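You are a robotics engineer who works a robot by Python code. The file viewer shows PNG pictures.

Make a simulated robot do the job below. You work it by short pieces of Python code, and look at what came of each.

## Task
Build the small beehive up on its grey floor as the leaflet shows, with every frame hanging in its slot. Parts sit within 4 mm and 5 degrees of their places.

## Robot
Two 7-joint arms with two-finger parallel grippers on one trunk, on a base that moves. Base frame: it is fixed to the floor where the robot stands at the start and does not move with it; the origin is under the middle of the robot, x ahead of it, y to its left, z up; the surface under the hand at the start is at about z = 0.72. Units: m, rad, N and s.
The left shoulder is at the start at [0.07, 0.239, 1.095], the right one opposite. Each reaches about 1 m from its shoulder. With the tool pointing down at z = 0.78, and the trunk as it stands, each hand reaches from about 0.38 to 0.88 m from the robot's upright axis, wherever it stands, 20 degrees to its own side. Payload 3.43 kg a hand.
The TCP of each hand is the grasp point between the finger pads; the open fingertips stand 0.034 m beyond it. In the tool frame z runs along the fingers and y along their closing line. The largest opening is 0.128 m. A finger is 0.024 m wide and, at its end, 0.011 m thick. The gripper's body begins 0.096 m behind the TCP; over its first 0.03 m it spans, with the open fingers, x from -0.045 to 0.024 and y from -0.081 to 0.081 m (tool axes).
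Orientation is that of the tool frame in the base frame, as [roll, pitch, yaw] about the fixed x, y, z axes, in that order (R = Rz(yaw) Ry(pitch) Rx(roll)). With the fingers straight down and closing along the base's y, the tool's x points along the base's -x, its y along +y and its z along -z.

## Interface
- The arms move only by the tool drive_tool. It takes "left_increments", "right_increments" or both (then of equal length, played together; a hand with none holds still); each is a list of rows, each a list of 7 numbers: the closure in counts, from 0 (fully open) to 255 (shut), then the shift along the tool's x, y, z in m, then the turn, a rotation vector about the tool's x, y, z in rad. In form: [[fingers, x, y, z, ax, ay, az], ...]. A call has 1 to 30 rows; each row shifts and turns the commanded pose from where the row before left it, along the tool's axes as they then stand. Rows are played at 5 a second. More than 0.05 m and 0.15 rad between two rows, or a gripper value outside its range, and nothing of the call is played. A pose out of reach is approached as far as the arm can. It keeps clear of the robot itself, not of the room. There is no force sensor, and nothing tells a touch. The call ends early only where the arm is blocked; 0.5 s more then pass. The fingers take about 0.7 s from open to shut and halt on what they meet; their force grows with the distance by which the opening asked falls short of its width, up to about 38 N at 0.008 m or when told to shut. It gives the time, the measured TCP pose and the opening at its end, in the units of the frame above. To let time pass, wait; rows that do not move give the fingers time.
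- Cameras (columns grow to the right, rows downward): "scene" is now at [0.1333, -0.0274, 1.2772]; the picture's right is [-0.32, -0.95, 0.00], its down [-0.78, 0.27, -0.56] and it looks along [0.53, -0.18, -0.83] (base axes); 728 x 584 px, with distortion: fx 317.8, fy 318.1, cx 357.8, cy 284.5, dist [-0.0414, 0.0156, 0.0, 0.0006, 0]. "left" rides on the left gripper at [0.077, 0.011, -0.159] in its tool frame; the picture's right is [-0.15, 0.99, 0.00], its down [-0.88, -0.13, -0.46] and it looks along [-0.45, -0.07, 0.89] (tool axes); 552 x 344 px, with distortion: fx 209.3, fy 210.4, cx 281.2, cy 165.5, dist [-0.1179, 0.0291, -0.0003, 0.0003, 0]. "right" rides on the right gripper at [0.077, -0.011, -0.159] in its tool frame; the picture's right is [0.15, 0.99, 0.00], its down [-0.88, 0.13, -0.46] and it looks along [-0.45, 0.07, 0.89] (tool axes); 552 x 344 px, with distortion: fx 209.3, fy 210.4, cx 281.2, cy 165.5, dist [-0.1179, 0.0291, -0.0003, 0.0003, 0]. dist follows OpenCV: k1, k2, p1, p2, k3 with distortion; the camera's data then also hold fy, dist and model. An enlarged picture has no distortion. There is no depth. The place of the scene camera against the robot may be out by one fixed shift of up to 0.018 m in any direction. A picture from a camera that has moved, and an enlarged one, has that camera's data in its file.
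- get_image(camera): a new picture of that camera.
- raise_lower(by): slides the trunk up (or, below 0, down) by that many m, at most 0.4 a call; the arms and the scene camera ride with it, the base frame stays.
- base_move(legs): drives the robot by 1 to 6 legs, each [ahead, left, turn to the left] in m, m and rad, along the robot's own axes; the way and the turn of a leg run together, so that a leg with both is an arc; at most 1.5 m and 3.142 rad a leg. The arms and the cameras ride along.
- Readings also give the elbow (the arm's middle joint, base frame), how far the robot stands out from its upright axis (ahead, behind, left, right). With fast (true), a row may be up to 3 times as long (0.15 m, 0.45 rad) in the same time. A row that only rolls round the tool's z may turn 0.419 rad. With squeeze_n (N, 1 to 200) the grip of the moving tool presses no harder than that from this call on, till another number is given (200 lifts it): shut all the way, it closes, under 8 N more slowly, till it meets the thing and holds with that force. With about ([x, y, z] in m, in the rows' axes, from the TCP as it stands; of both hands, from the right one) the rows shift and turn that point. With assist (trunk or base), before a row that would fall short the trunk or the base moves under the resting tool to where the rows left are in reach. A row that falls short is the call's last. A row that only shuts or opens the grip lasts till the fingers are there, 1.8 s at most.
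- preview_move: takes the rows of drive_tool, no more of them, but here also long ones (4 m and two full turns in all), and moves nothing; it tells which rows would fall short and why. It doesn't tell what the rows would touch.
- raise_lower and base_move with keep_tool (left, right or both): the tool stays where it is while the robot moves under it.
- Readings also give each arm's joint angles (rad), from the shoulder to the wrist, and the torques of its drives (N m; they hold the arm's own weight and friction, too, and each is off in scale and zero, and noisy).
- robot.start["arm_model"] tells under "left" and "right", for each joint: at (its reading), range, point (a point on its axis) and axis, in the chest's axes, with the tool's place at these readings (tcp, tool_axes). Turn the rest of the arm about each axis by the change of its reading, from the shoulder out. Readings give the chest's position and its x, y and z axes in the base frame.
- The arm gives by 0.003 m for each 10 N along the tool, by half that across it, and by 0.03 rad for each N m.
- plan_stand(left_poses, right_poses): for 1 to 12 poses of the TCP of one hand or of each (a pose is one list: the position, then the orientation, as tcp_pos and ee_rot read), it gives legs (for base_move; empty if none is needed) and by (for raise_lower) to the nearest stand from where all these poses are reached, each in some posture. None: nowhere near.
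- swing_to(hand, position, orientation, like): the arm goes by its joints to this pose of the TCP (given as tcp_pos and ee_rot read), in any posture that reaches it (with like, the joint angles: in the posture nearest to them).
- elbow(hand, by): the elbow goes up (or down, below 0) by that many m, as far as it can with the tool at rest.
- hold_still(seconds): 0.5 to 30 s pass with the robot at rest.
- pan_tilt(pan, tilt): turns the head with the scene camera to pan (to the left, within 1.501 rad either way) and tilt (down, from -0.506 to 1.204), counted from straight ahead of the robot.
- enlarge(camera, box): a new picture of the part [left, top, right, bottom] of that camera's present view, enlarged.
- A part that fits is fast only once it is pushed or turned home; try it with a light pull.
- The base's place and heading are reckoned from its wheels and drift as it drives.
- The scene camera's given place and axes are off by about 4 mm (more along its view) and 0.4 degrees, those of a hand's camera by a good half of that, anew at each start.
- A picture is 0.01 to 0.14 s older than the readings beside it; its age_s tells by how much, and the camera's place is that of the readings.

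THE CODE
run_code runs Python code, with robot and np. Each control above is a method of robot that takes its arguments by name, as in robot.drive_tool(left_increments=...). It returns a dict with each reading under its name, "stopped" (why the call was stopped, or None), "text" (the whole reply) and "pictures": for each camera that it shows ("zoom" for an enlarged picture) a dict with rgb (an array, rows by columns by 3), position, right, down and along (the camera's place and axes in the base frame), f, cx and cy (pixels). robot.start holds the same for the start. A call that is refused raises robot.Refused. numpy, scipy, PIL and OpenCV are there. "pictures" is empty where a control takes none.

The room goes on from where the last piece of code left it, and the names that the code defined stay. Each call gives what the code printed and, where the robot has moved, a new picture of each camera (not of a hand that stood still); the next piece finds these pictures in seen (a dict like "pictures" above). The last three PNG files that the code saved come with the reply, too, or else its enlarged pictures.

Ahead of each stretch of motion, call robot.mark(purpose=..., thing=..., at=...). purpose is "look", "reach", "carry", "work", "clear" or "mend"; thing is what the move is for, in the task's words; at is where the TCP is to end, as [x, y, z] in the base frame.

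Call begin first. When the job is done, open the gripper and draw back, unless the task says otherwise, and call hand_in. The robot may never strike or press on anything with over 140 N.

Request:
begin()

```text
The code runs in /workdir/runs/start0.
t: 0.0
left_tcp_pos: [0.6621, 0.1397, 1.0081]
left_ee_rot: [3.139, -0.002, -3.138]
left_grip_width: 0.1281
left_joint angles: [1.56, 0.417, -1.119, 1.47, 1.508, -2.012, 1.037]
left_joint torques: [40.22, 1.78, 9.95, 3.49, 0.13, 0.05, -0.21]
left_elbow: [0.4732, 0.3872, 1.1043]
right_tcp_pos: [0.4327, -0.2933, 1.0835]
right_ee_rot: [-3.141, -0.003, 3.14]
right_grip_width: 0.1281
right_joint angles: [1.778, 0.965, -1.108, 2.159, -1.086, 2.009, -1.81]
right_joint torques: [16.15, -2.22, 6.45, -3.48, 0.16, 0.12, 0.11]
right_elbow: [0.3321, -0.575, 1.1644]
trunk travel left (down, up): [-0.575, 0.365]
robot x, y, heading: [-0.002, -0.0011, -0.001]
stands out: [0.718, 0.299, 0.471, 0.656]
chest position: [0.005, -0.0008, 1.0941]
chest axes: [[1.0, 0.0, -0.0042], [0.0, 1.0, 0.0008], [0.0042, -0.0008, 1.0]]
head pan, tilt: [-0.326, 0.972]
at 0 s; pictures: scene, right, left
```

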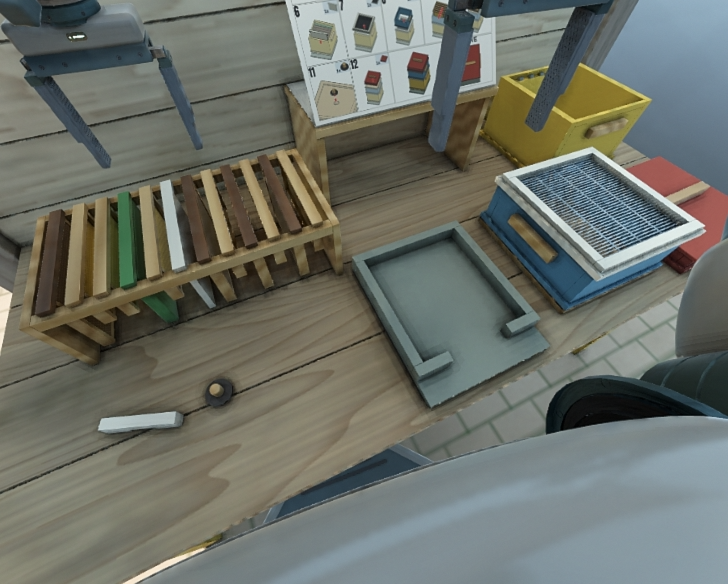

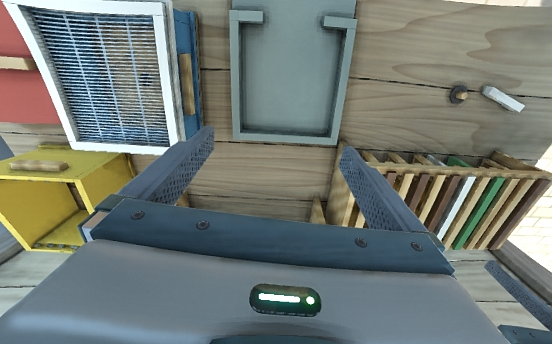

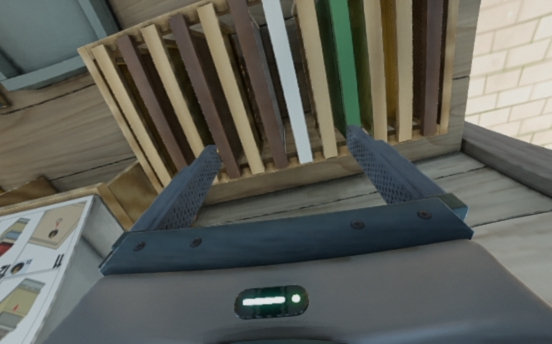

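```python
import json, cv2
from PIL import Image
print(robot.start.keys())
for k,v in robot.start.items():
    if k not in('pictures','text'): print(k, v)
for k,v in robot.start['pictures'].items():
    print(k,{a:(b if a!='rgb' else b.shape) for a,b in v.items()})
r=robot.enlarge(camera='scene',box=[280,0,500,140])
print(r['text'])
```

```text
dict_keys(['stopped', 'text', 't', 'left_tcp_pos', 'left_ee_rot', 'left_grip_width', 'left_joint angles', 'left_joint torques', 'left_elbow', 'right_tcp_pos', 'right_ee_rot', 'right_grip_width', 'right_joint angles', 'right_joint torques', 'right_elbow', 'trunk travel left (down, up)', 'robot x, y, heading', 'stands out', 'chest position', 'chest axes', 'head pan, tilt', 'pictures', 'arm_model'])
stopped None
t 0.0
left_tcp_pos [0.6621, 0.1397, 1.0081]
left_ee_rot [3.139, -0.002, -3.138]
left_grip_width 0.1281
left_joint angles [1.56, 0.417, -1.119, 1.47, 1.508, -2.012, 1.037]
left_joint torques [40.22, 1.78, 9.95, 3.49, 0.13, 0.05, -0.21]
left_elbow [0.4732, 0.3872, 1.1043]
right_tcp_pos [0.4327, -0.2933, 1.0835]
right_ee_rot [-3.141, -0.003, 3.14]
right_grip_width 0.1281
right_joint angles [1.778, 0.965, -1.108, 2.159, -1.086, 2.009, -1.81]
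right_joint torques [16.15, -2.22, 6.45, -3.48, 0.16, 0.12, 0.11]
right_elbow [0.3321, -0.575, 1.1644]
trunk travel left (down, up) [-0.575, 0.365]
robot x, y, heading [-0.002, -0.0011, -0.001]
stands out [0.718, 0.299, 0.471, 0.656]
chest position [0.005, -0.0008, 1.0941]
chest axes [[1.0, 0.0, -0.0042], [0.0, 1.0, 0.0008], [0.0042, -0.0008, 1.0]]
head pan, tilt [-0.326, 0.972]
arm_model {'left': {'at': [1.55963, 0.41731, -1.11928, 1.47044, 1.50831, -2.01289, 1.03707], 'range': [[-1.15192, 2.96706], [-0.40143, 2.56563], [-2.56563, 2.56563], [0.03491, 2.51327], [-2.86234, 2.86234], [-2.00713, 2.00713], [-3.00197, 3.00197]], 'point': [[0.0654, 0.1642, 0.0005], [0.0654, 0.2403, 0.0004], [0.1829, 0.2924, -0.0004], [0.469, 0.3871, 0.0117], [0.5468, 0.3193, 0.0566], [0.6515, 0.1413, 0.1554], [0.6519, 0.1413, 0.1004]], 'axis': [[0.0, -1.0, 0.0008], [0.007, 0.0008, 1.0], [-0.9141, -0.4054, 0.0067], [0.1706, -0.3996, -0.9007], [-0.4576, 0.7774, -0.4315], [-0.8603, -0.5098, -0.0061], [-0.0074, 0.0004, 1.0]], 'slides': [False, False, False, False, False, False, False], 'tcp': [0.6533, 0.1412, -0.0806], 'tool_axes': [[-1.0, -0.0011, -0.0074], [-0.0011, 1.0, -0.0005], [0.0074, -0.0004, -1.0]]}, 'right': {'at': [1.77849, 0.96587, -1.10741, 2.15897, -1.08612, 2.00905, -1.81043], 'range': [[-1.15192, 2.96706], [-0.40143, 2.56563], [-2.56563, 2.56563], [0.03491, 2.51327], [-2.86234, 2.86234], [-2.00713, 2.00713], [-3.00197, 3.00197]], 'point': [[0.0654, -0.1624, 0.0008], [0.0654, -0.2386, 0.0008], [0.1369, -0.3443, 0.0163], [0.324, -0.5743, 0.0717], [0.3732, -0.4926, 0.1314], [0.4217, -0.2912, 0.2288], [0.4221, -0.2913, 0.1738]], 'axis': [[0.0, -1.0, 0.0008], [0.2103, -0.0008, -0.9776], [0.5559, -0.8225, 0.1203], [-0.5476, -0.2535, 0.7974], [0.2118, 0.8799, 0.4252], [-0.9714, 0.2374, -0.0074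], [0.0074, -0.0008, -1.0]], 'slides': [False, False, False, False, False, False, False], 'tcp': [0.4235, -0.2914, -0.0072], 'tool_axes': [[-1.0, 0.0, -0.0074], [0.0, 1.0, -0.0008], [0.0074, -0.0008, -1.0]]}}
scene {'position': array([ 0.1333, -0.0274,  1.2772]), 'right': array([-3.206e-01, -9.472e-01,  6.000e-04]), 'down': array([-0.7848,  0.2653, -0.56  ]), 'along': array([ 0.5303, -0.18  , -0.8285]), 'f': 317.8, 'cx': 357.8, 'cy': 284.5, 'fy': 318.1, 'dist': array([-0.0414,  0.0156,  0.    ,  0.0006,  0.    ]), 'model': 'radial', 'age_s': 0.106, 'rgb': (584, 728, 3)}
right {'position': array([ 0.3565, -0.3056,  1.2428]), 'right': array([-0.1458,  0.9893,  0.0014]), 'down': array([0.8816, 0.1293, 0.454 ]), 'along': array([ 0.4489,  0.0674, -0.891 ]), 'f': 209.3, 'cx': 281.2, 'cy': 165.5, 'fy': 210.4, 'dist': array([-0.1179,  0.0291, -0.0003,  0.0003,  0.    ]), 'model': 'radial', 'age_s': 0.123, 'rgb': (344, 552, 3)}
left {'position': array([0.5853, 0.1527, 1.168 ]), 'right': array([0.1456, 0.9894, 0.0014]), 'down': array([ 0.8801, -0.1301,  0.4565]), 'along': array([ 0.4519, -0.0652, -0.8897]), 'f': 209.3, 'cx': 281.2, 'cy': 165.5, 'fy': 210.4, 'dist': array([-0.1179,  0.0291, -0.0003,  0.0003,  0.    ]), 'model': 'radial', 'age_s': 0.122, 'rgb': (344, 552, 3)}
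3.22 times; it has an f, cx and cy of its own
at 0 s; pictures: 002_zoom.png
```

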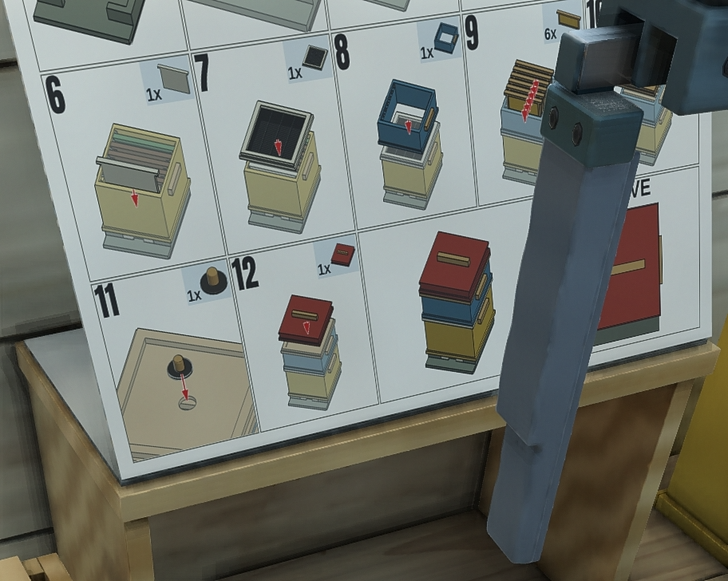

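```python
robot.mark(purpose='look',thing='leaflet',at=[0.4327,-0.2933,1.0835])
r=robot.pan_tilt(pan=-0.45,tilt=0.62)
print(r['text'])
```

```text
t: 1.2
left_tcp_pos: [0.6623, 0.1392, 1.0083]
left_ee_rot: [3.139, -0.002, -3.138]
left_grip_width: 0.1281
left_joint angles: [1.56, 0.415, -1.121, 1.468, 1.508, -2.014, 1.037]
left_joint torques: [40.08, 1.44, 9.97, 2.98, 0.14, 0.04, -0.22]
left_elbow: [0.475, 0.3833, 1.1048]
right_tcp_pos: [0.4325, -0.2931, 1.0833]
right_ee_rot: [3.14, -0.003, 3.14]
right_grip_width: 0.1281
right_joint angles: [1.778, 0.965, -1.107, 2.159, -1.086, 2.009, -1.81]
right_joint torques: [16.25, -2.79, 6.29, -3.51, 0.14, 0.12, 0.15]
right_elbow: [0.3321, -0.575, 1.1644]
trunk travel left (down, up): [-0.575, 0.365]
robot x, y, heading: [-0.002, -0.0011, -0.001]
stands out: [0.718, 0.299, 0.47, 0.656]
chest position: [0.005, -0.0008, 1.0941]
chest axes: [[1.0, 0.0, -0.0042], [0.0, 1.0, 0.0008], [0.0042, -0.0008, 1.0]]
head pan, tilt: [-0.45, 0.621]
at 1 s; pictures: scene
```

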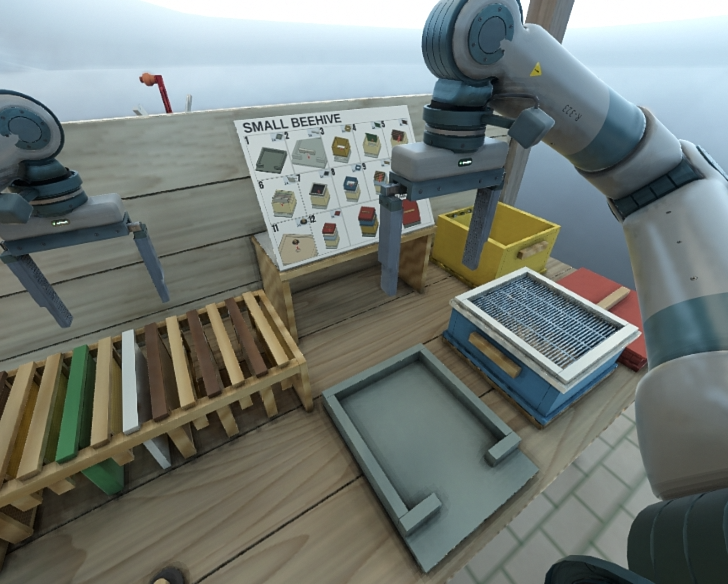

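```python
pics={}
pics['s0']=robot.start['pictures']['scene']; pics['r0']=robot.start['pictures']['right']; pics['l0']=robot.start['pictures']['left']
pics['s1']=seen['scene']
def save(p,name):
    Image.fromarray(p['rgb'] if isinstance(p,dict) else p).save(name)
def zoom(cam,box,name=None):
    r=robot.enlarge(camera=cam,box=box)
    p=r['pictures']['zoom']
    if name: pics[name]=p; save(p,name+'.png')
    return p
zoom('scene',[232,110,332,190],'z1')
zoom('scene',[320,105,420,185],'z2')
zoom('scene',[320,165,440,261],'z3')
```

```text
at 1 s; pictures: z1.png, z2.png, z3.png
```

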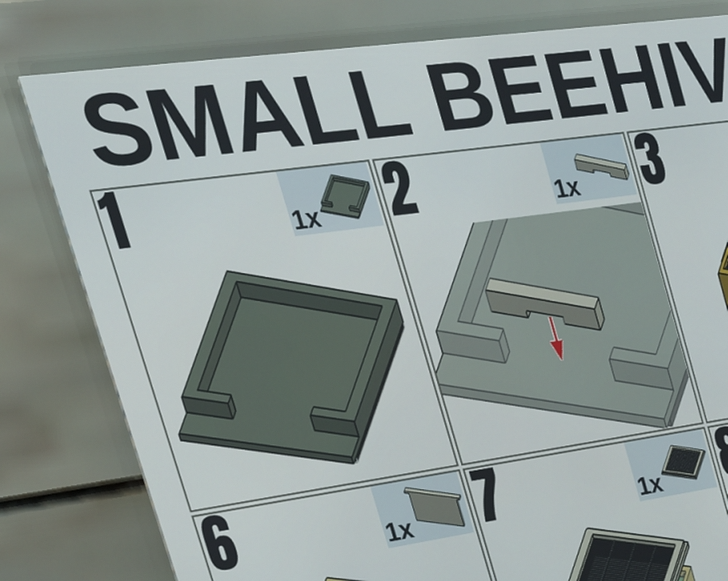

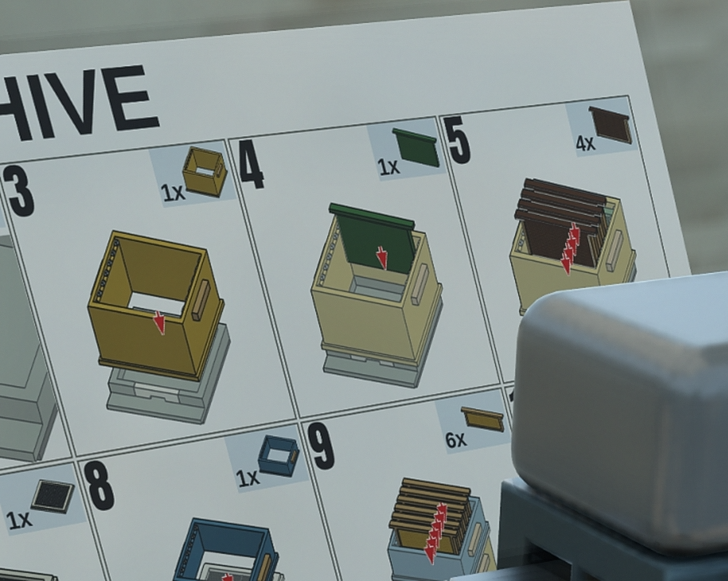

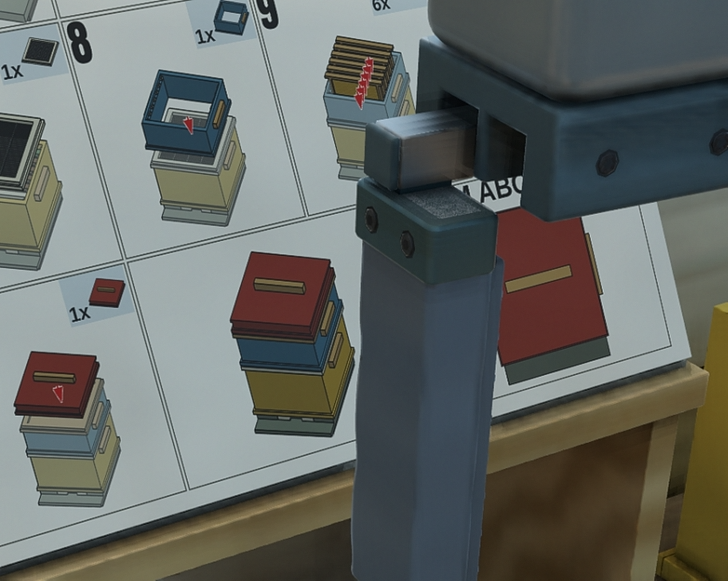

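```python
zoom('scene',[355,120,415,168],'z1')
zoom('scene',[255,170,335,234],'z2')
zoom('scene',[320,125,370,165],'z3')
```

```text
at 1 s; pictures: z1.png, z2.png, z3.png
```

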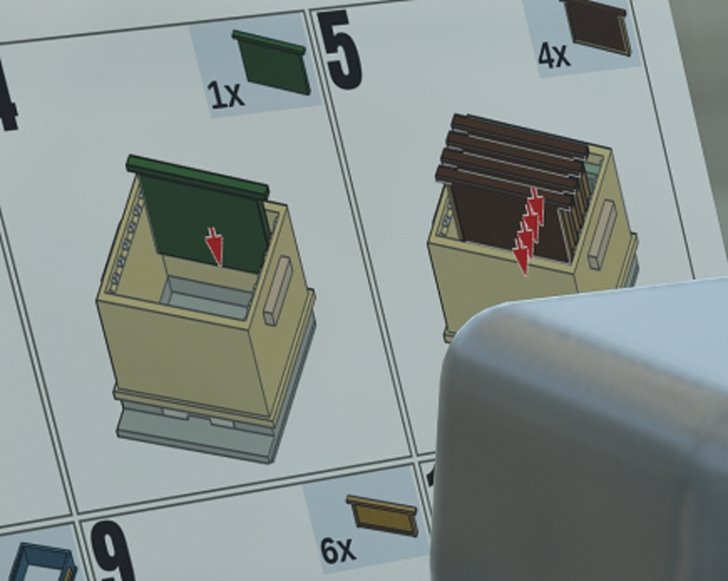

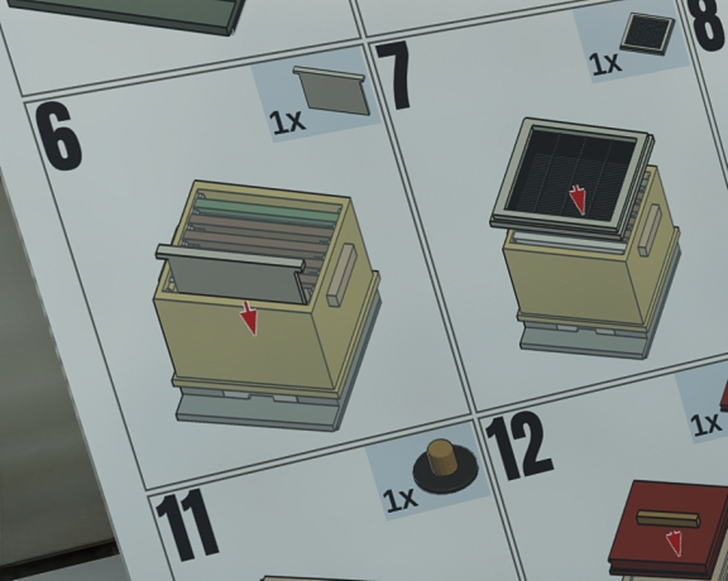

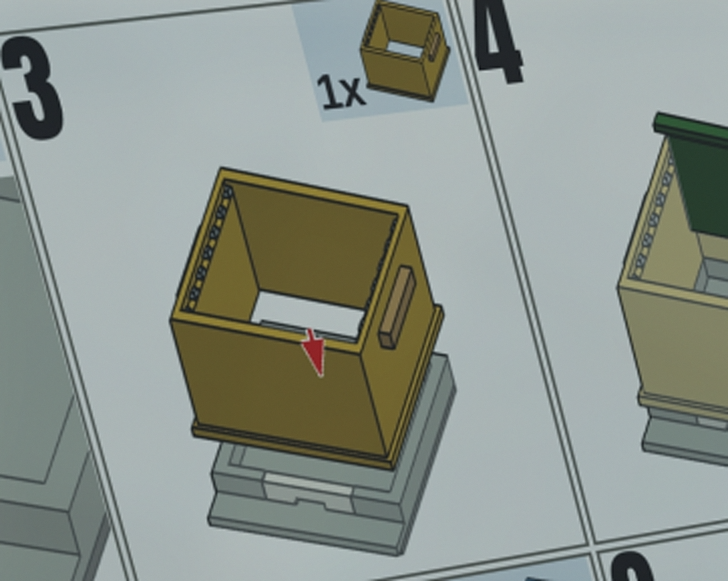

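```python
zoom('scene',[0,270,330,534],'z1')
zoom('scene',[420,190,660,440],'z2')
zoom('scene',[305,335,555,580],'z3')
```

```text
at 1 s; pictures: z1.png, z2.png, z3.png
```

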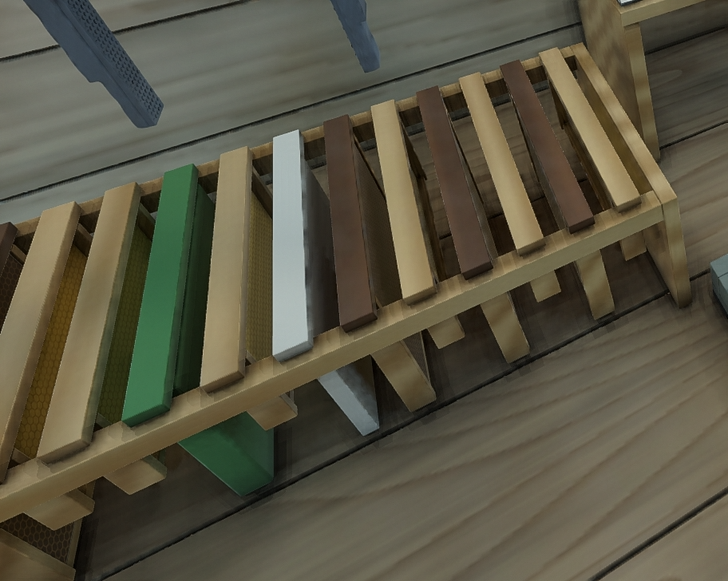

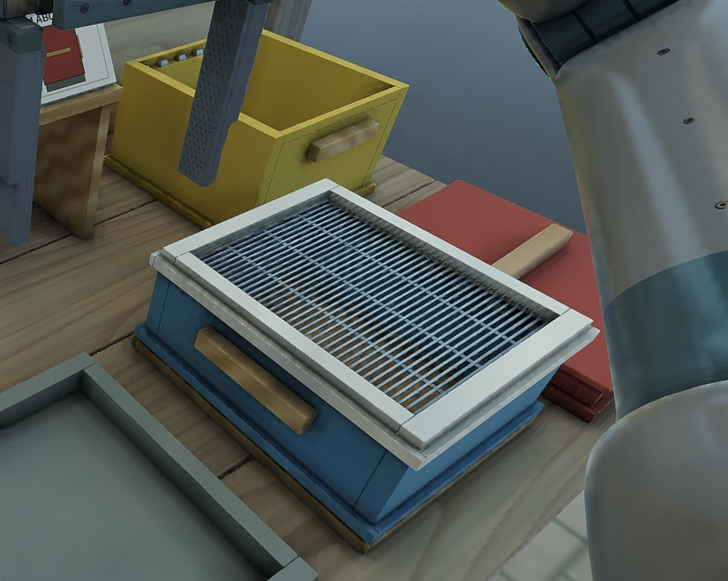

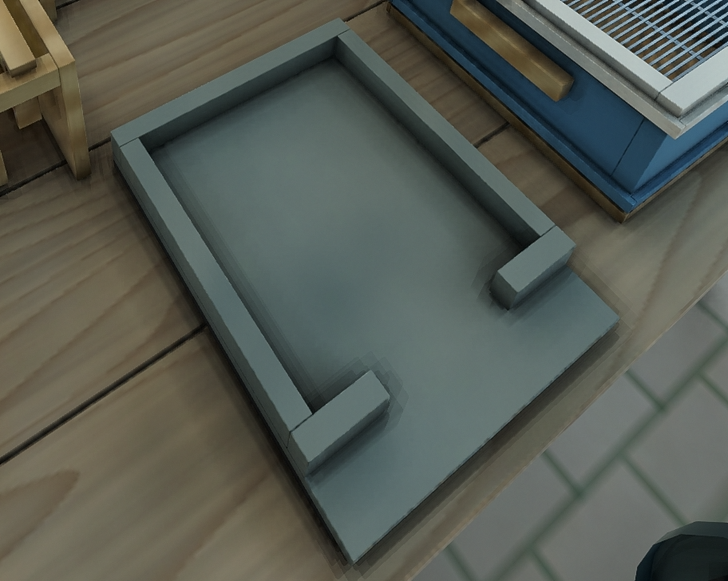

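```python
pics['s1_rack']=pics['z1'];pics['s1_stack']=pics['z2'];pics['s1_floor']=pics['z3']
zoom('right',[200,0,400,160],'r0_floor')
zoom('right',[0,0,240,180],'r0_stack')
zoom('right',[420,60,552,140],'r0_small')
for k in ['r0_floor','s1_floor']:
    print(k,{a:(b if a!='rgb' else b.shape) for a,b in pics[k].items()})
```

```text
r0_floor {'position': array([ 0.3565, -0.3055,  1.2427]), 'right': array([-0.1459,  0.9893,  0.0023]), 'down': array([0.8821, 0.129 , 0.4532]), 'along': array([ 0.448 ,  0.0681, -0.8914]), 'f': 410.9, 'cx': 234.0, 'cy': 357.3, 'age_s': 0.127, 'rgb': (347, 552, 3)}
s1_floor {'position': array([ 0.1486, -0.0461,  1.31  ]), 'right': array([-0.4356, -0.9001,  0.0011]), 'down': array([-0.5269,  0.254 , -0.8111]), 'along': array([ 0.7298, -0.3539, -0.5849]), 'f': 730.8, 'cx': 193.7, 'cy': -116.4, 'age_s': 0.11, 'rgb': (581, 728, 3)}
at 1 s; pictures: r0_floor.png, r0_stack.png, r0_small.png
```

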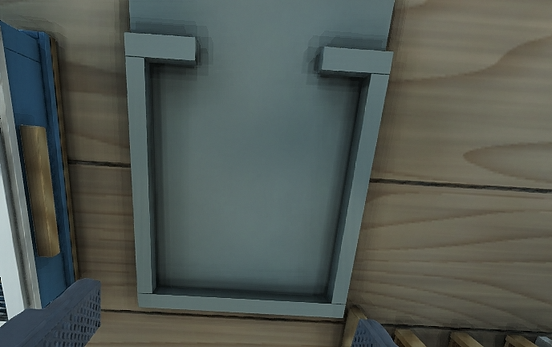

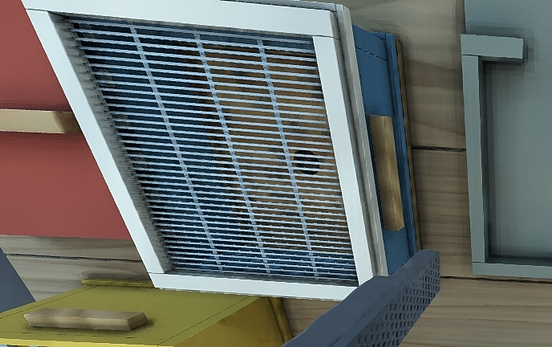

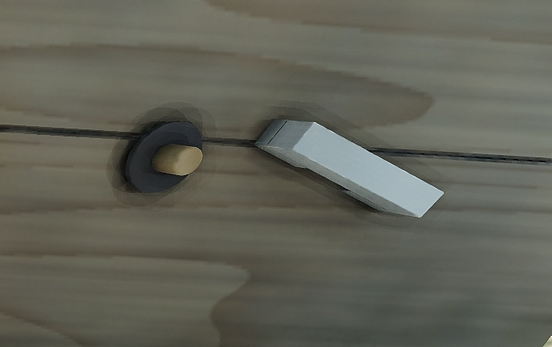

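```python
from scipy.spatial.transform import Rotation as Rot
from scipy.optimize import least_squares
np.set_printoptions(precision=4,suppress=True,linewidth=160)
def K(p): return np.array([[p['f'],0,p['cx']],[0,p.get('fy',p['f']),p['cy']],[0,0,1.]])
def camR(p):
    M=np.array([p['right'],p['down'],p['along']],float).T
    u,s,vt=np.linalg.svd(M); return u@vt
def ray(p,uv):
    if 'dist' in p and p['dist'] is not None:
        xy=cv2.undistortPointsIter(np.array([[uv]],float),K(p),np.array(p['dist'],float),None,None,(cv2.TERM_CRITERIA_COUNT|cv2.TERM_CRITERIA_EPS,100,1e-9))[0,0]
    else: xy=[(uv[0]-p['cx'])/p['f'],(uv[1]-p['cy'])/p.get('fy',p['f'])]
    d=camR(p)@np.array([xy[0],xy[1],1.]); return np.array(p['position'],float),d/np.linalg.norm(d)
def onz(p,uv,z):
    o,d=ray(p,uv); return o+d*(z-o[2])/d[2]
def proj(p,X):
    X=np.atleast_2d(np.array(X,float)); c=(X-p['position'])@camR(p)
    x=c[:,0]/c[:,2]; y=c[:,1]/c[:,2]
    if 'dist' in p and p['dist'] is not None:
        k1,k2,p1,p2,k3=p['dist']; r2=x*x+y*y; g=1+k1*r2+k2*r2**2+k3*r2**3
        x,y=x*g+2*p1*x*y+p2*(r2+2*x*x), y*g+p1*(r2+2*y*y)+2*p2*x*y
    return np.stack([p['f']*x+p['cx'],p.get('fy',p['f'])*y+p['cy']],1)
def tri(*obs):
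    A=np.zeros((3,3));b=np.zeros(3);rs=[ray(p,uv) for p,uv in obs]
    for o,d in rs:
        M=np.eye(3)-np.outer(d,d);A+=M;b+=M@o
    X=np.linalg.solve(A,b)
    return X,[round(float(np.linalg.norm(np.cross(X-o,d))),4) for o,d in rs]
S=pics['s1_floor'];Rr=pics['r0_floor']
for n,a,b in [('BL',(111,131),(344,318)),('BR',(339,18),(138,307)),('FR',(575,243),(124,33)),('FL',(306,463),(393,52)),('sLb',(371,370),(321,70)),('sLf',(390,398),(324,47)),('sRb',(497,270),(195,60)),('sRf',(517,294),(195,37))]:
    print(n,*tri((S,a),(Rr,b)))
```

```text
BL [ 0.5162 -0.1478  0.7837] [0.0002, 0.0002]
BR [ 0.5356 -0.3908  0.7898] [0.0003, 0.0003]
FR [ 0.279  -0.4154  0.7881] [0.0019, 0.0019]
FL [ 0.2557 -0.1716  0.7776] [0.001, 0.001]
sLb [ 0.2787 -0.2349  0.7805] [0.0018, 0.0018]
sLf [ 0.2611 -0.2363  0.7795] [0.0019, 0.0019]
sRb [ 0.2893 -0.3511  0.787 ] [0.0016, 0.0016]
sRf [ 0.2719 -0.3532  0.7837] [0.0018, 0.0018]
at 1 s; pictures: none, as the robot has not moved
```

```python
st1=r
def toolR(rpy): return Rot.from_euler('xyz',rpy).as_matrix()
last=robot.hold_still(seconds=0.5) if False else None
S1={'left':(np.array([0.6623, 0.1392, 1.0083]),toolR([3.139,-0.002,-3.138])),'right':(np.array([0.4325, -0.2931, 1.0833]),toolR([3.14,-0.003,3.14]))}
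def fingerpts(P,R,w=0.1281):
    out=[]
    for s in(-1,1):
        for x in(-0.012,0.012):
            for y in (w/2,w/2+0.011):
                out.append(P+R@np.array([x,s*y,0.034]))
    return np.array(out)
def draw(p,pts=None,segs=None,scale=1,name=None,col=(255,0,0),box=None,img=None):
    im=p['rgb'].copy() if img is None else img
    if img is None and scale!=1: im=cv2.resize(im,None,fx=scale,fy=scale,interpolation=cv2.INTER_CUBIC)
    im=np.ascontiguousarray(im)
    f=lambda uv:((uv+0.5)*scale-0.5)
    if pts is not None:
        for uv in f(proj(p,pts)):
            if np.all(np.abs(uv)<1e4): cv2.circle(im,(int(round(uv[0]*16)),int(round(uv[1]*16))),32,col,-1,cv2.LINE_AA,4)
    if segs is not None:
        for a,b in segs:
            T=np.linspace(0,1,12)[:,None]; X=np.array(a)*(1-T)+np.array(b)*T
            if ((X-p['position'])@np.array(p['along'])).min()<0.02: continue
            uv=f(proj(p,X))
            if np.abs(uv).max()<1e4: cv2.polylines(im,[np.round(uv*16).astype(np.int32)],False,col,1,cv2.LINE_AA,4)
    if box is not None: im=im[int(box[1]*scale):int(box[3]*scale),int(box[0]*scale):int(box[2]*scale)]
    if name: save(im,name)
    return im
a=zoom('scene',[370,215,500,319],'s1_rf'); b=zoom('scene',[40,240,190,360],'s1_lf')
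draw(a,fingerpts(*S1['right']),name='a.png',scale=1.5); draw(b,fingerpts(*S1['left']),name='b.png',scale=1.5)
c=zoom('right',[170,100,400,240]); pics['r0_f']=c
draw(c,fingerpts(*S1['right']),name='c.png',scale=2)
```

```text
at 1 s; pictures: a.png, b.png, c.png
```

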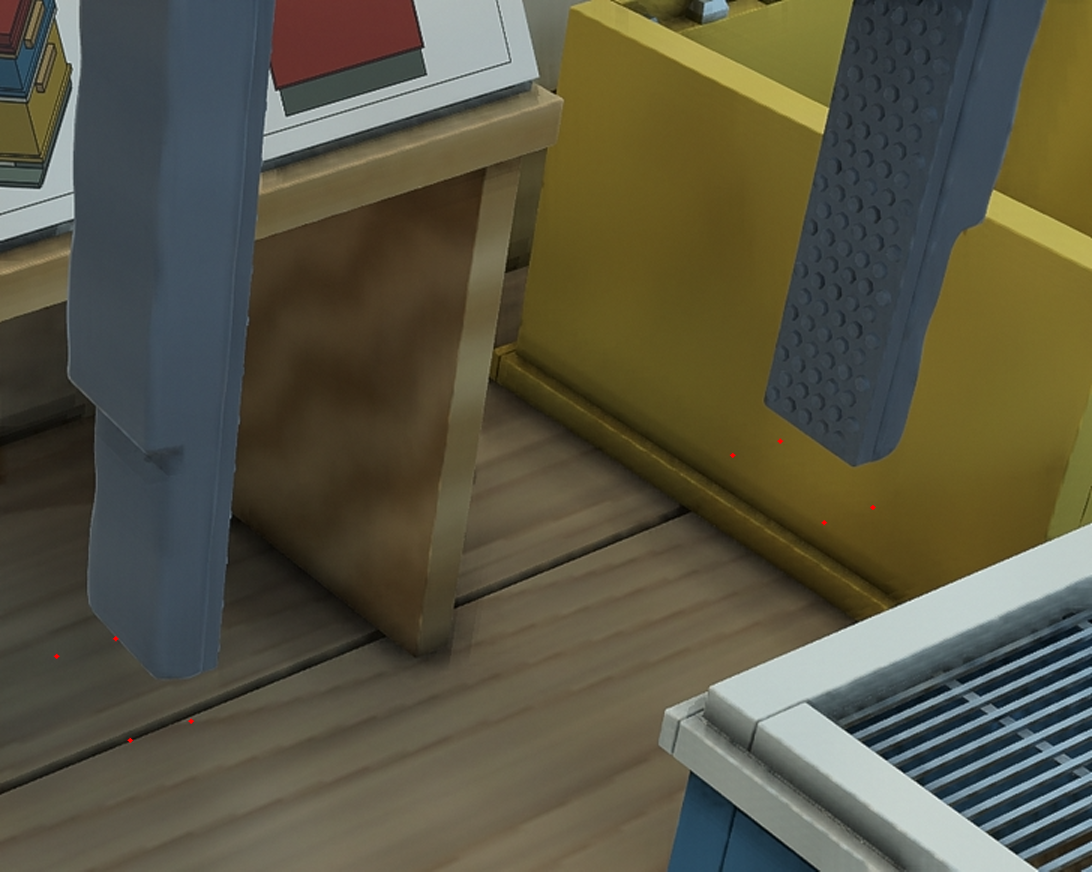

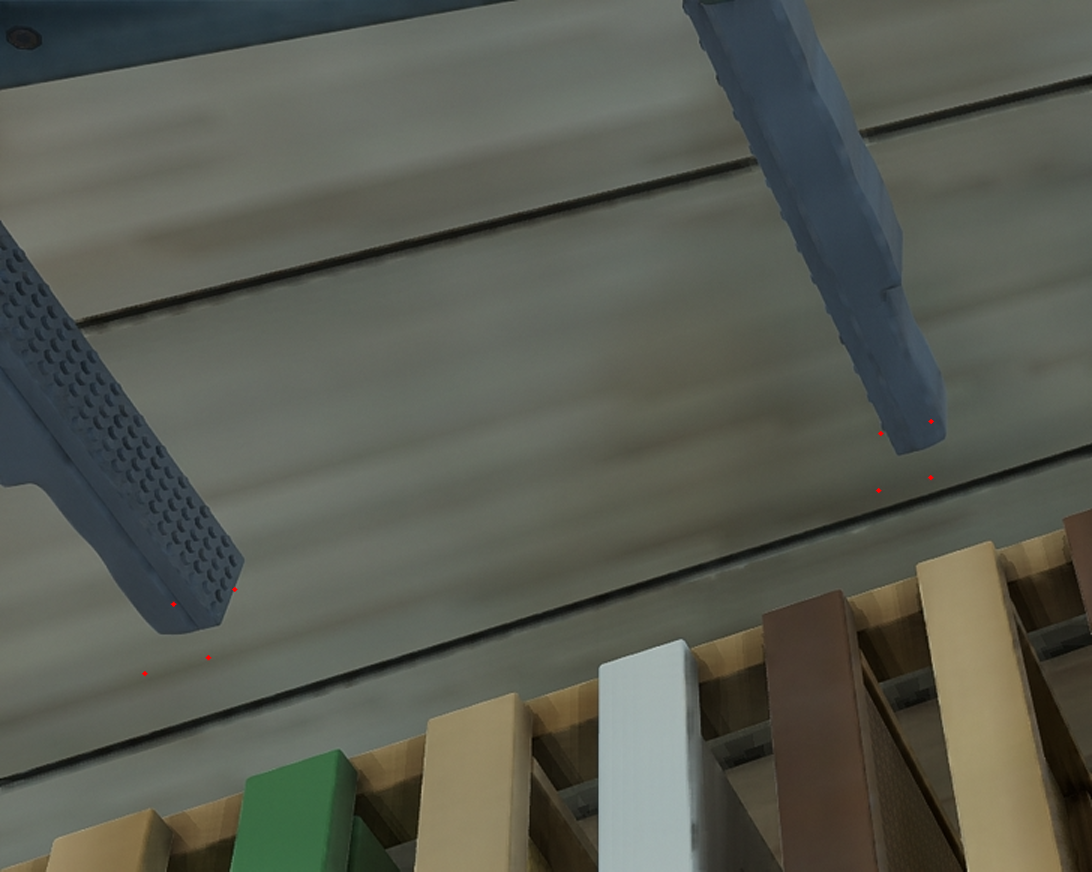

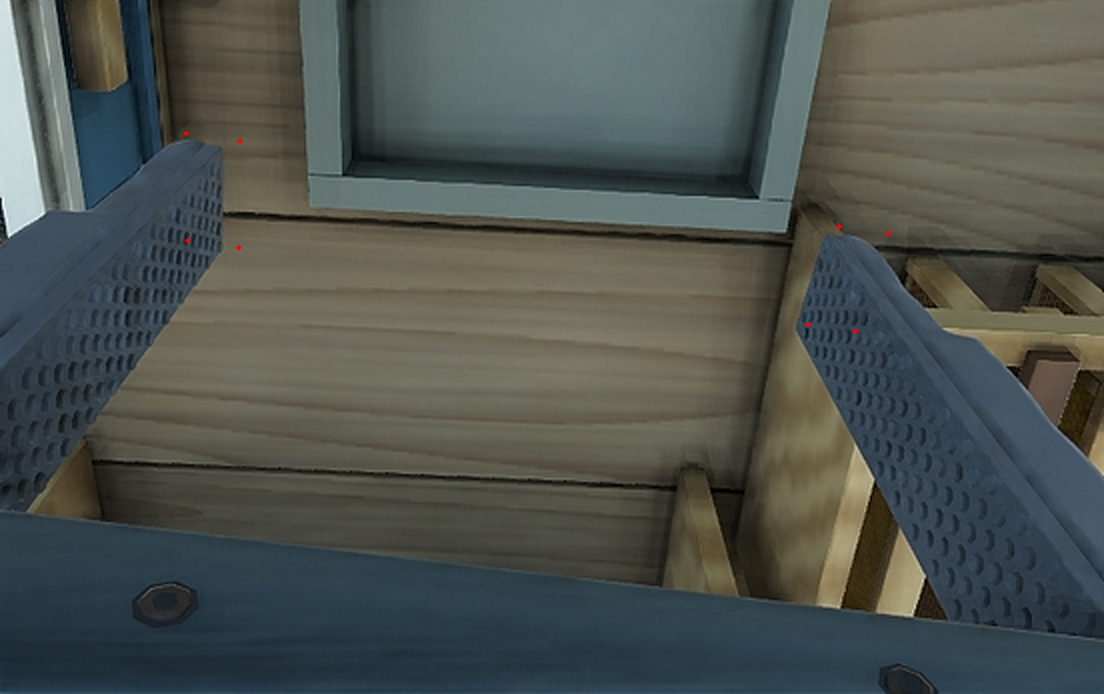

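```python
import time
a=zoom('left',[60,0,290,200],'l0_a'); b=zoom('left',[250,0,480,200],'l0_b'); c=zoom('left',[170,90,400,234],'l0_f')
draw(a,name='a.png',scale=2);draw(b,name='b.png',scale=2)
draw(c,fingerpts(*S1['left']),name='c.png',scale=2)
```

```text
at 1 s; pictures: a.png, b.png, c.png
```

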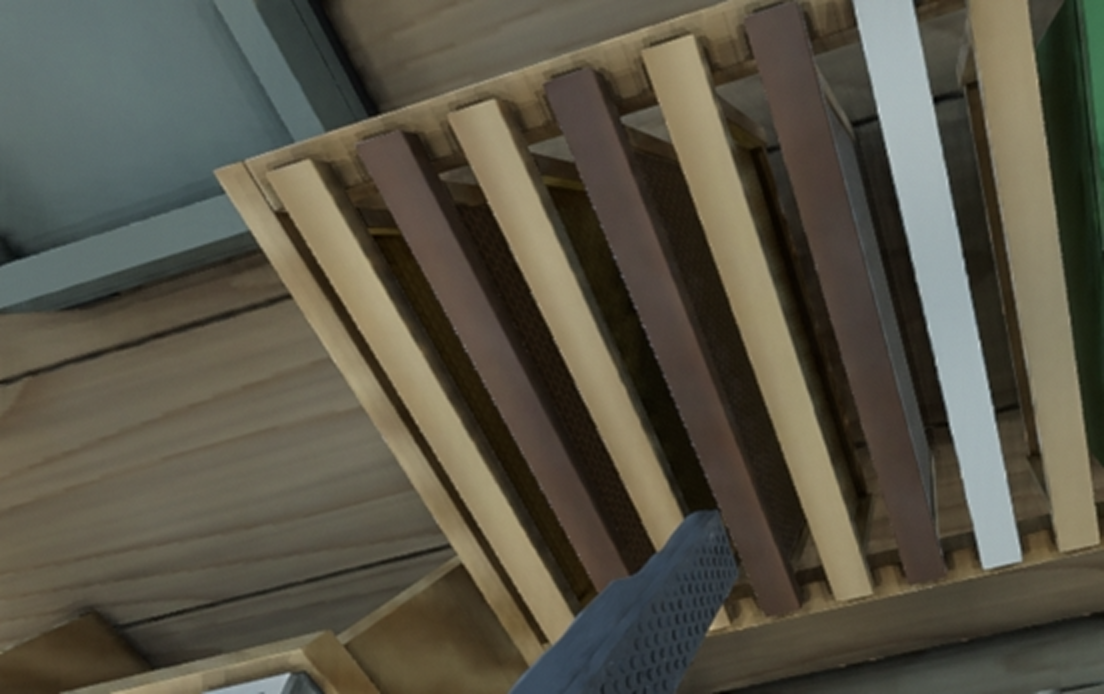

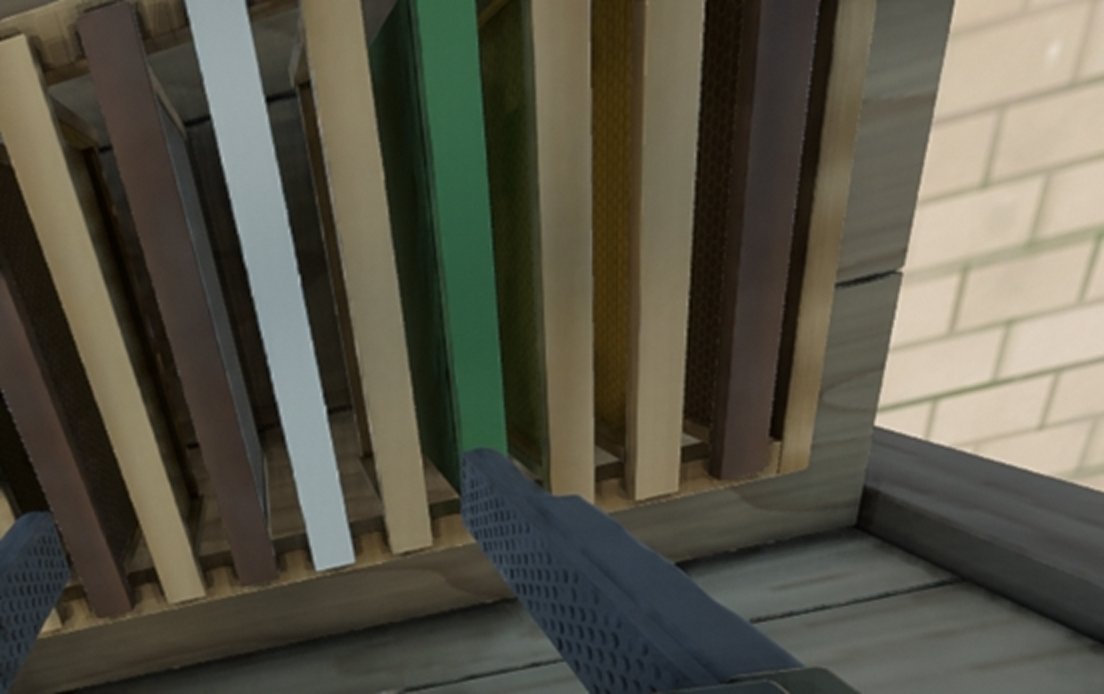

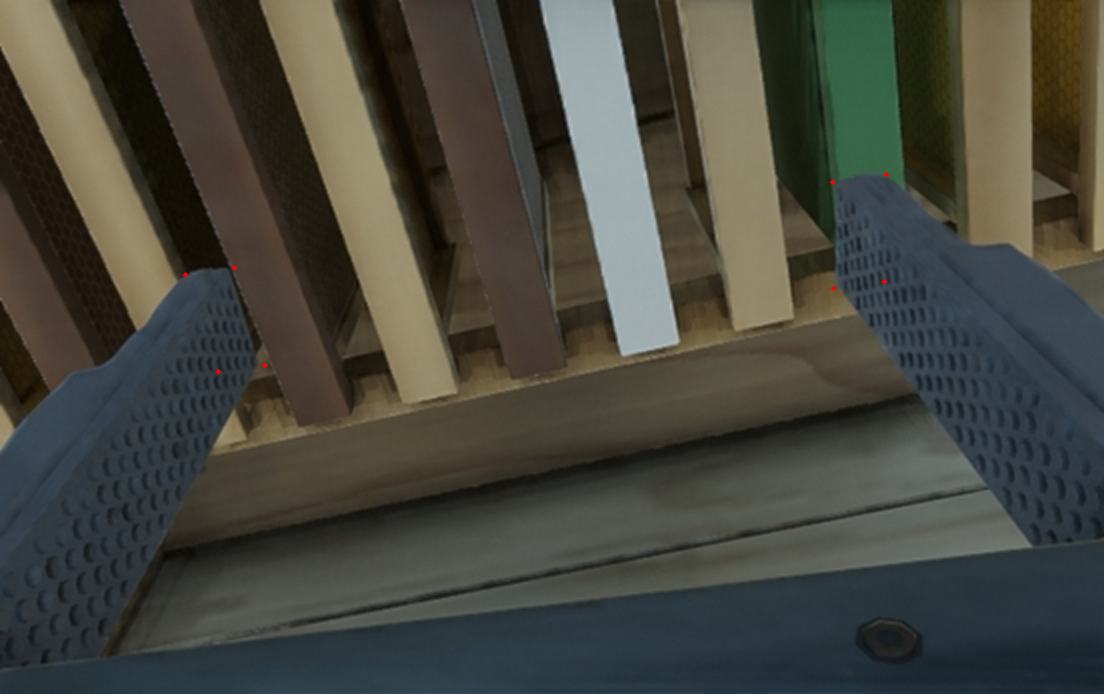

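```python
src='''
class Fit:
    def __init__(s): s.v={}; s.prior={}; s.pts=[]; s.lines=[]
    def add(s,name,val,sig=None):
        val=np.atleast_1d(np.array(val,float)); s.v[name]=val.copy()
        if sig is not None: s.prior[name]=(val.copy(),np.ones_like(val)*np.array(sig,float))
    def cam(s,p,v=None):
        v=v or s.v; c=p['cam']; R=camR(p); P=np.array(p['position'],float)
        d=v['cam_'+c]; P=P+R@d[:3]; R=R@Rot.from_rotvec(d[3:]).as_matrix()
        if c=='scene': P=P+Rz(p.get('head',0))@v['shift']
        k='pose_'+str(p.get('pose'))
        if k in v: P=P+v[k][:3]; R=Rot.from_rotvec(v[k][3:]).as_matrix()@R
        k='stand_'+str(p.get('stand',0))
        if k in v:
            Q=Rz(v[k][2]); P=Q@(P-PIV)+PIV+np.array([v[k][0],v[k][1],0]); R=Q@R
        q=dict(p); q['position']=P; q['right'],q['down'],q['along']=R.T; return q
    def res(s,v,split=False,pts=None,lines=None):
        out=[];cc={}
        def C(p):
            if id(p) not in cc: cc[id(p)]=s.cam(p,v)
            return cc[id(p)]
        for p,fn,uv,sg,tag in (s.pts if pts is None else pts): out.append((proj(C(p),fn(v))[0]-uv)/sg)
        for p,fn,uvs,sg,tag in (s.lines if lines is None else lines):
            q=C(p); a,b=fn(v); n=np.cross(a-q['position'],b-q['position'])@camR(q); n=n/np.linalg.norm(n[:2])
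            out.append((uvs@n[:2]+n[2])*p['f']/sg)
        return out if split else np.concatenate(out)
    def solve(s,free=None,pts=None,lines=None,loss='soft_l1'):
        free=list(s.v) if free is None else free
        idx=np.cumsum([0]+[len(s.v[k]) for k in free])
        def un(x):
            v=dict(s.v)
            for i,k in enumerate(free): v[k]=x[idx[i]:idx[i+1]]
            return v
        def f(x):
            v=un(x); r=s.res(v,pts=pts,lines=lines)
            if loss=='soft_l1': r=np.sign(r)*np.sqrt(8*(np.sqrt(1+r*r/4)-1))
            return np.concatenate([r]+[(v[k]-s.prior[k][0])/s.prior[k][1] for k in free if k in s.prior])
        o=least_squares(f,np.concatenate([s.v[k] for k in free]),x_scale=1e-3,diff_step=None,max_nfev=30)
        s.v=un(o.x); sd=np.sqrt(np.diag(np.linalg.pinv(o.jac.T@o.jac)))
        s.sd={k:sd[idx[i]:idx[i+1]] for i,k in enumerate(free)}
        return o.cost
    def show(s,keys=None):
        for k in (keys or s.sd): print(k,s.v[k],'+-',s.sd.get(k))
def Rz(a): c,s=np.cos(a),np.sin(a); return np.array([[c,-s,0],[s,c,0],[0,0,1.]])
PIV=np.array([0.4,-0.28,0])
def us(uv,sc): return (np.array(uv,float)+0.5)/sc-0.5
'''
exec(src)
for k,p in pics.items():
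    p['cam']={'s':'scene','r':'right','l':'left','z':'scene'}[k[0]]; p['stand']=0
F=Fit()
F.add('cam_scene',np.zeros(6),[.003,.003,.004,.005,.005,.005]); F.add('shift',np.zeros(3),.009)
for h in('left','right'): F.add('cam_'+h,np.zeros(6),[.002,.002,.0025,.003,.003,.003])
F.add('tip',[0.011,0.034,0.0],[0.001,0.0007,0.0007])
def tipfn(P,R,sx,sy,w=0.1281): return lambda v: P+R@np.array([sx*v['tip'][0],sy*(w/2+v['tip'][2]),v['tip'][1]])
def toolfromcam(p,h):
    pass
for pn,sc,h,L in [('r0_f',2,'right',[((222,147),1,-1),((222,250),-1,-1),((824,238),1,1),((797,327),-1,1)]),
                  ('l0_f',2,'left',[((232,268),1,-1),((257,362),-1,-1),((834,184),1,1),((837,284),-1,1)]),
                  ('s1_rf',1.5,'right',[((765,402),-1,-1),((857,465),1,-1),((218,665),1,1)]),
                  ('s1_lf',1.5,'left',[((244,560),-1,1),((221,625),1,1),((897,455),1,-1)])]:
    for uv,sx,sy in L: F.pts.append((pics[pn],tipfn(*S1[h],sx,sy),us(uv,sc),1.5,pn))
# floor: x,y,yaw,ztop ; dims: Lx, Ly, rim, gap
F.add('floor',[0.40,-0.28,0.08,0.77]); F.add('fd',[0.26,0.245,0.018,0.117])
def body(name,fn): 
    return lambda v: np.array([v[name][0],v[name][1],v[name][3]])+Rz(v[name][2])@np.array(fn(v),float)
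fl={'BL':lambda v:[v['fd'][0]/2,v['fd'][1]/2,0],'BR':lambda v:[v['fd'][0]/2,-v['fd'][1]/2,0],'FR':lambda v:[-v['fd'][0]/2,-v['fd'][1]/2,0],'FL':lambda v:[-v['fd'][0]/2,v['fd'][1]/2,0],
'sLb':lambda v:[-v['fd'][0]/2+v['fd'][2],v['fd'][3]/2,0],'sLf':lambda v:[-v['fd'][0]/2,v['fd'][3]/2,0],'sRb':lambda v:[-v['fd'][0]/2+v['fd'][2],-v['fd'][3]/2,0],'sRf':lambda v:[-v['fd'][0]/2,-v['fd'][3]/2,0]}
for n,a,b in [('BL',(111,131),(344,318)),('BR',(339,18),(138,307)),('FR',(575,243),(124,33)),('FL',(306,463),(393,52)),('sLb',(371,370),(321,70)),('sLf',(390,398),(324,47)),('sRb',(497,270),(195,60)),('sRf',(517,294),(195,37))]:
    F.pts.append((pics['s1_floor'],body('floor',fl[n]),np.array(a,float),1.2,n)); F.pts.append((pics['r0_floor'],body('floor',fl[n]),np.array(b,float),1.0,n))
# rack: origin at centre of frame 0 top; pitch, bar length, bar width
F.add('rack',[0.62,-0.08,0.0,0.89]); F.add('rd',[0.04,0.22,0.02])
for i in range(12): F.add('fo%d'%i,[0,0],[0.0007,0.0007])
def frc(i,sx,sy): return body('rack',lambda v:[sx*v['rd'][1]/2+v['fo%d'%i][0],i*v['rd'][0]+sy*v['rd'][2]/2+v['fo%d'%i][1],0])
La={(0,-1):((266,172),(311,158)),(1,-1):((356,145),(399,130)),(2,-1):((447,114),(495,99)),(3,-1):((544,84),(591,68)),(4,-1):((641,49),(693,35)),(5,-1):((744,17),(796,2)),
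(3,1):((768,617),(800,609)),(4,1):((836,602),(872,594)),(5,1):((910,584),(946,578)),(6,1):((983,568),(1022,561)),(7,1):((1060,550),(1100,543))}
for (i,sx),(a,b) in La.items():
    F.pts.append((pics['l0_a'],frc(i,sx,-1),us(a,2),1.2,'l%d'%i));F.pts.append((pics['l0_a'],frc(i,sx,1),us(b,2),1.2,'l%d'%i))
Sa=[((616,204),(640,195),(540,53),(558,48)),((569,226),(593,216),(500,66),(520,61)),((519,247),(544,238),(459,78),(479,73)),((463,272),(492,262),(417,91),(437,86)),((404,297),(436,286),(371,106),(394,99)),((340,323),(376,311),(324,121),(348,115)),((273,353),(309,340),(273,136),(299,129)),((201,385),(241,372),(220,153),(248,146)),((123,418),(166,403),(163,171),(194,163))]
for i,q in enumerate(Sa):
    for uv,(sx,sy) in zip(q,[(-1,1),(-1,-1),(1,1),(1,-1)]): F.pts.append((pics['s1_rack'],frc(i,sx,sy),np.array(uv,float),1.5,'s%d'%i))
print(F.solve()); F.show()
for (p,fn,uv,sg,tag),r in zip(F.pts,F.res(F.v,True)):
    if np.abs(r).max()>1.5: print(tag,uv,r*sg)
```

```text
32.89993476161646
cam_scene [-0.0005  0.0007  0.0003 -0.0045  0.0013  0.0038] +- [0.0028 0.0028 0.0037 0.0023 0.0018 0.0007]
shift [-0.      0.0055 -0.0056] +- [0.0034 0.0031 0.0033]
cam_left [ 0.      0.      0.001  -0.001   0.0003 -0.0004] +- [0.0006 0.0007 0.001  0.0027 0.0024 0.0018]
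cam_right [ 0.0027 -0.0011 -0.0006  0.0002  0.0023 -0.0009] +- [0.0007 0.0006 0.0011 0.0022 0.0026 0.0021]
tip [0.0114 0.0339 0.0006] +- [0.0002 0.0007 0.0002]
floor [ 0.397  -0.2781  0.0922  0.7704] +- [0.0009 0.0007 0.0021 0.002 ]
fd [0.2667 0.2514 0.0175 0.1203] +- [0.0012 0.0012 0.0005 0.0008]
rack [ 0.6393 -0.0722  0.0972  0.8798] +- [0.0008 0.0006 0.0019 0.001 ]
rd [0.0384 0.2298 0.0193] +- [0.0001 0.0006 0.0003]
fo0 [-0.0002 -0.    ] +- [0.0005 0.0005]
fo1 [-0.0001 -0.0001] +- [0.0004 0.0005]
fo2 [-0.0001 -0.0001] +- [0.0004 0.0004]
fo3 [0.0001 0.0001] +- [0.0004 0.0004]
fo4 [-0.0001  0.    ] +- [0.0004 0.0004]
fo5 [0.0001 0.    ] +- [0.0004 0.0004]
fo6 [0.0002 0.0001] +- [0.0005 0.0004]
fo7 [-0.0002  0.    ] +- [0.0005 0.0005]
fo8 [ 0.0002 -0.0001] +- [0.0005 0.0005]
fo9 [0. 0.] +- [0.0007 0.0007]
fo10 [0. 0.] +- [0.0007 0.0007]
fo11 [0. 0.] +- [0.0007 0.0007]
FR [575. 243.] [1.3622 2.0907]
s8 [163. 171.] [2.278  0.8944]
at 1 s; pictures: none, as the robot has not moved
```

```python
STAND=0
def tag(p,cam):
    p['cam']=cam; p['stand']=STAND; p['head']=HEAD; p['pose']=POSE; return p
HEAD=0.0; POSE=0
def zoom(cam,box,name=None,sc=1):
    p=tag(robot.enlarge(camera=cam,box=[int(b) for b in box])['pictures']['zoom'],cam)
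    if name:
        pics[name]=p; draw(p,scale=sc,name=name+'.png')
    return p
zoom('scene',[425,190,570,306],'s1_yel',1.5)
zoom('right',[0,135,160,260],'r0_yel',2)
zoom('scene',[430,255,650,435],'s1_stack',1.5)
```

```text
at 1 s; pictures: s1_yel.png, r0_yel.png, s1_stack.png
```

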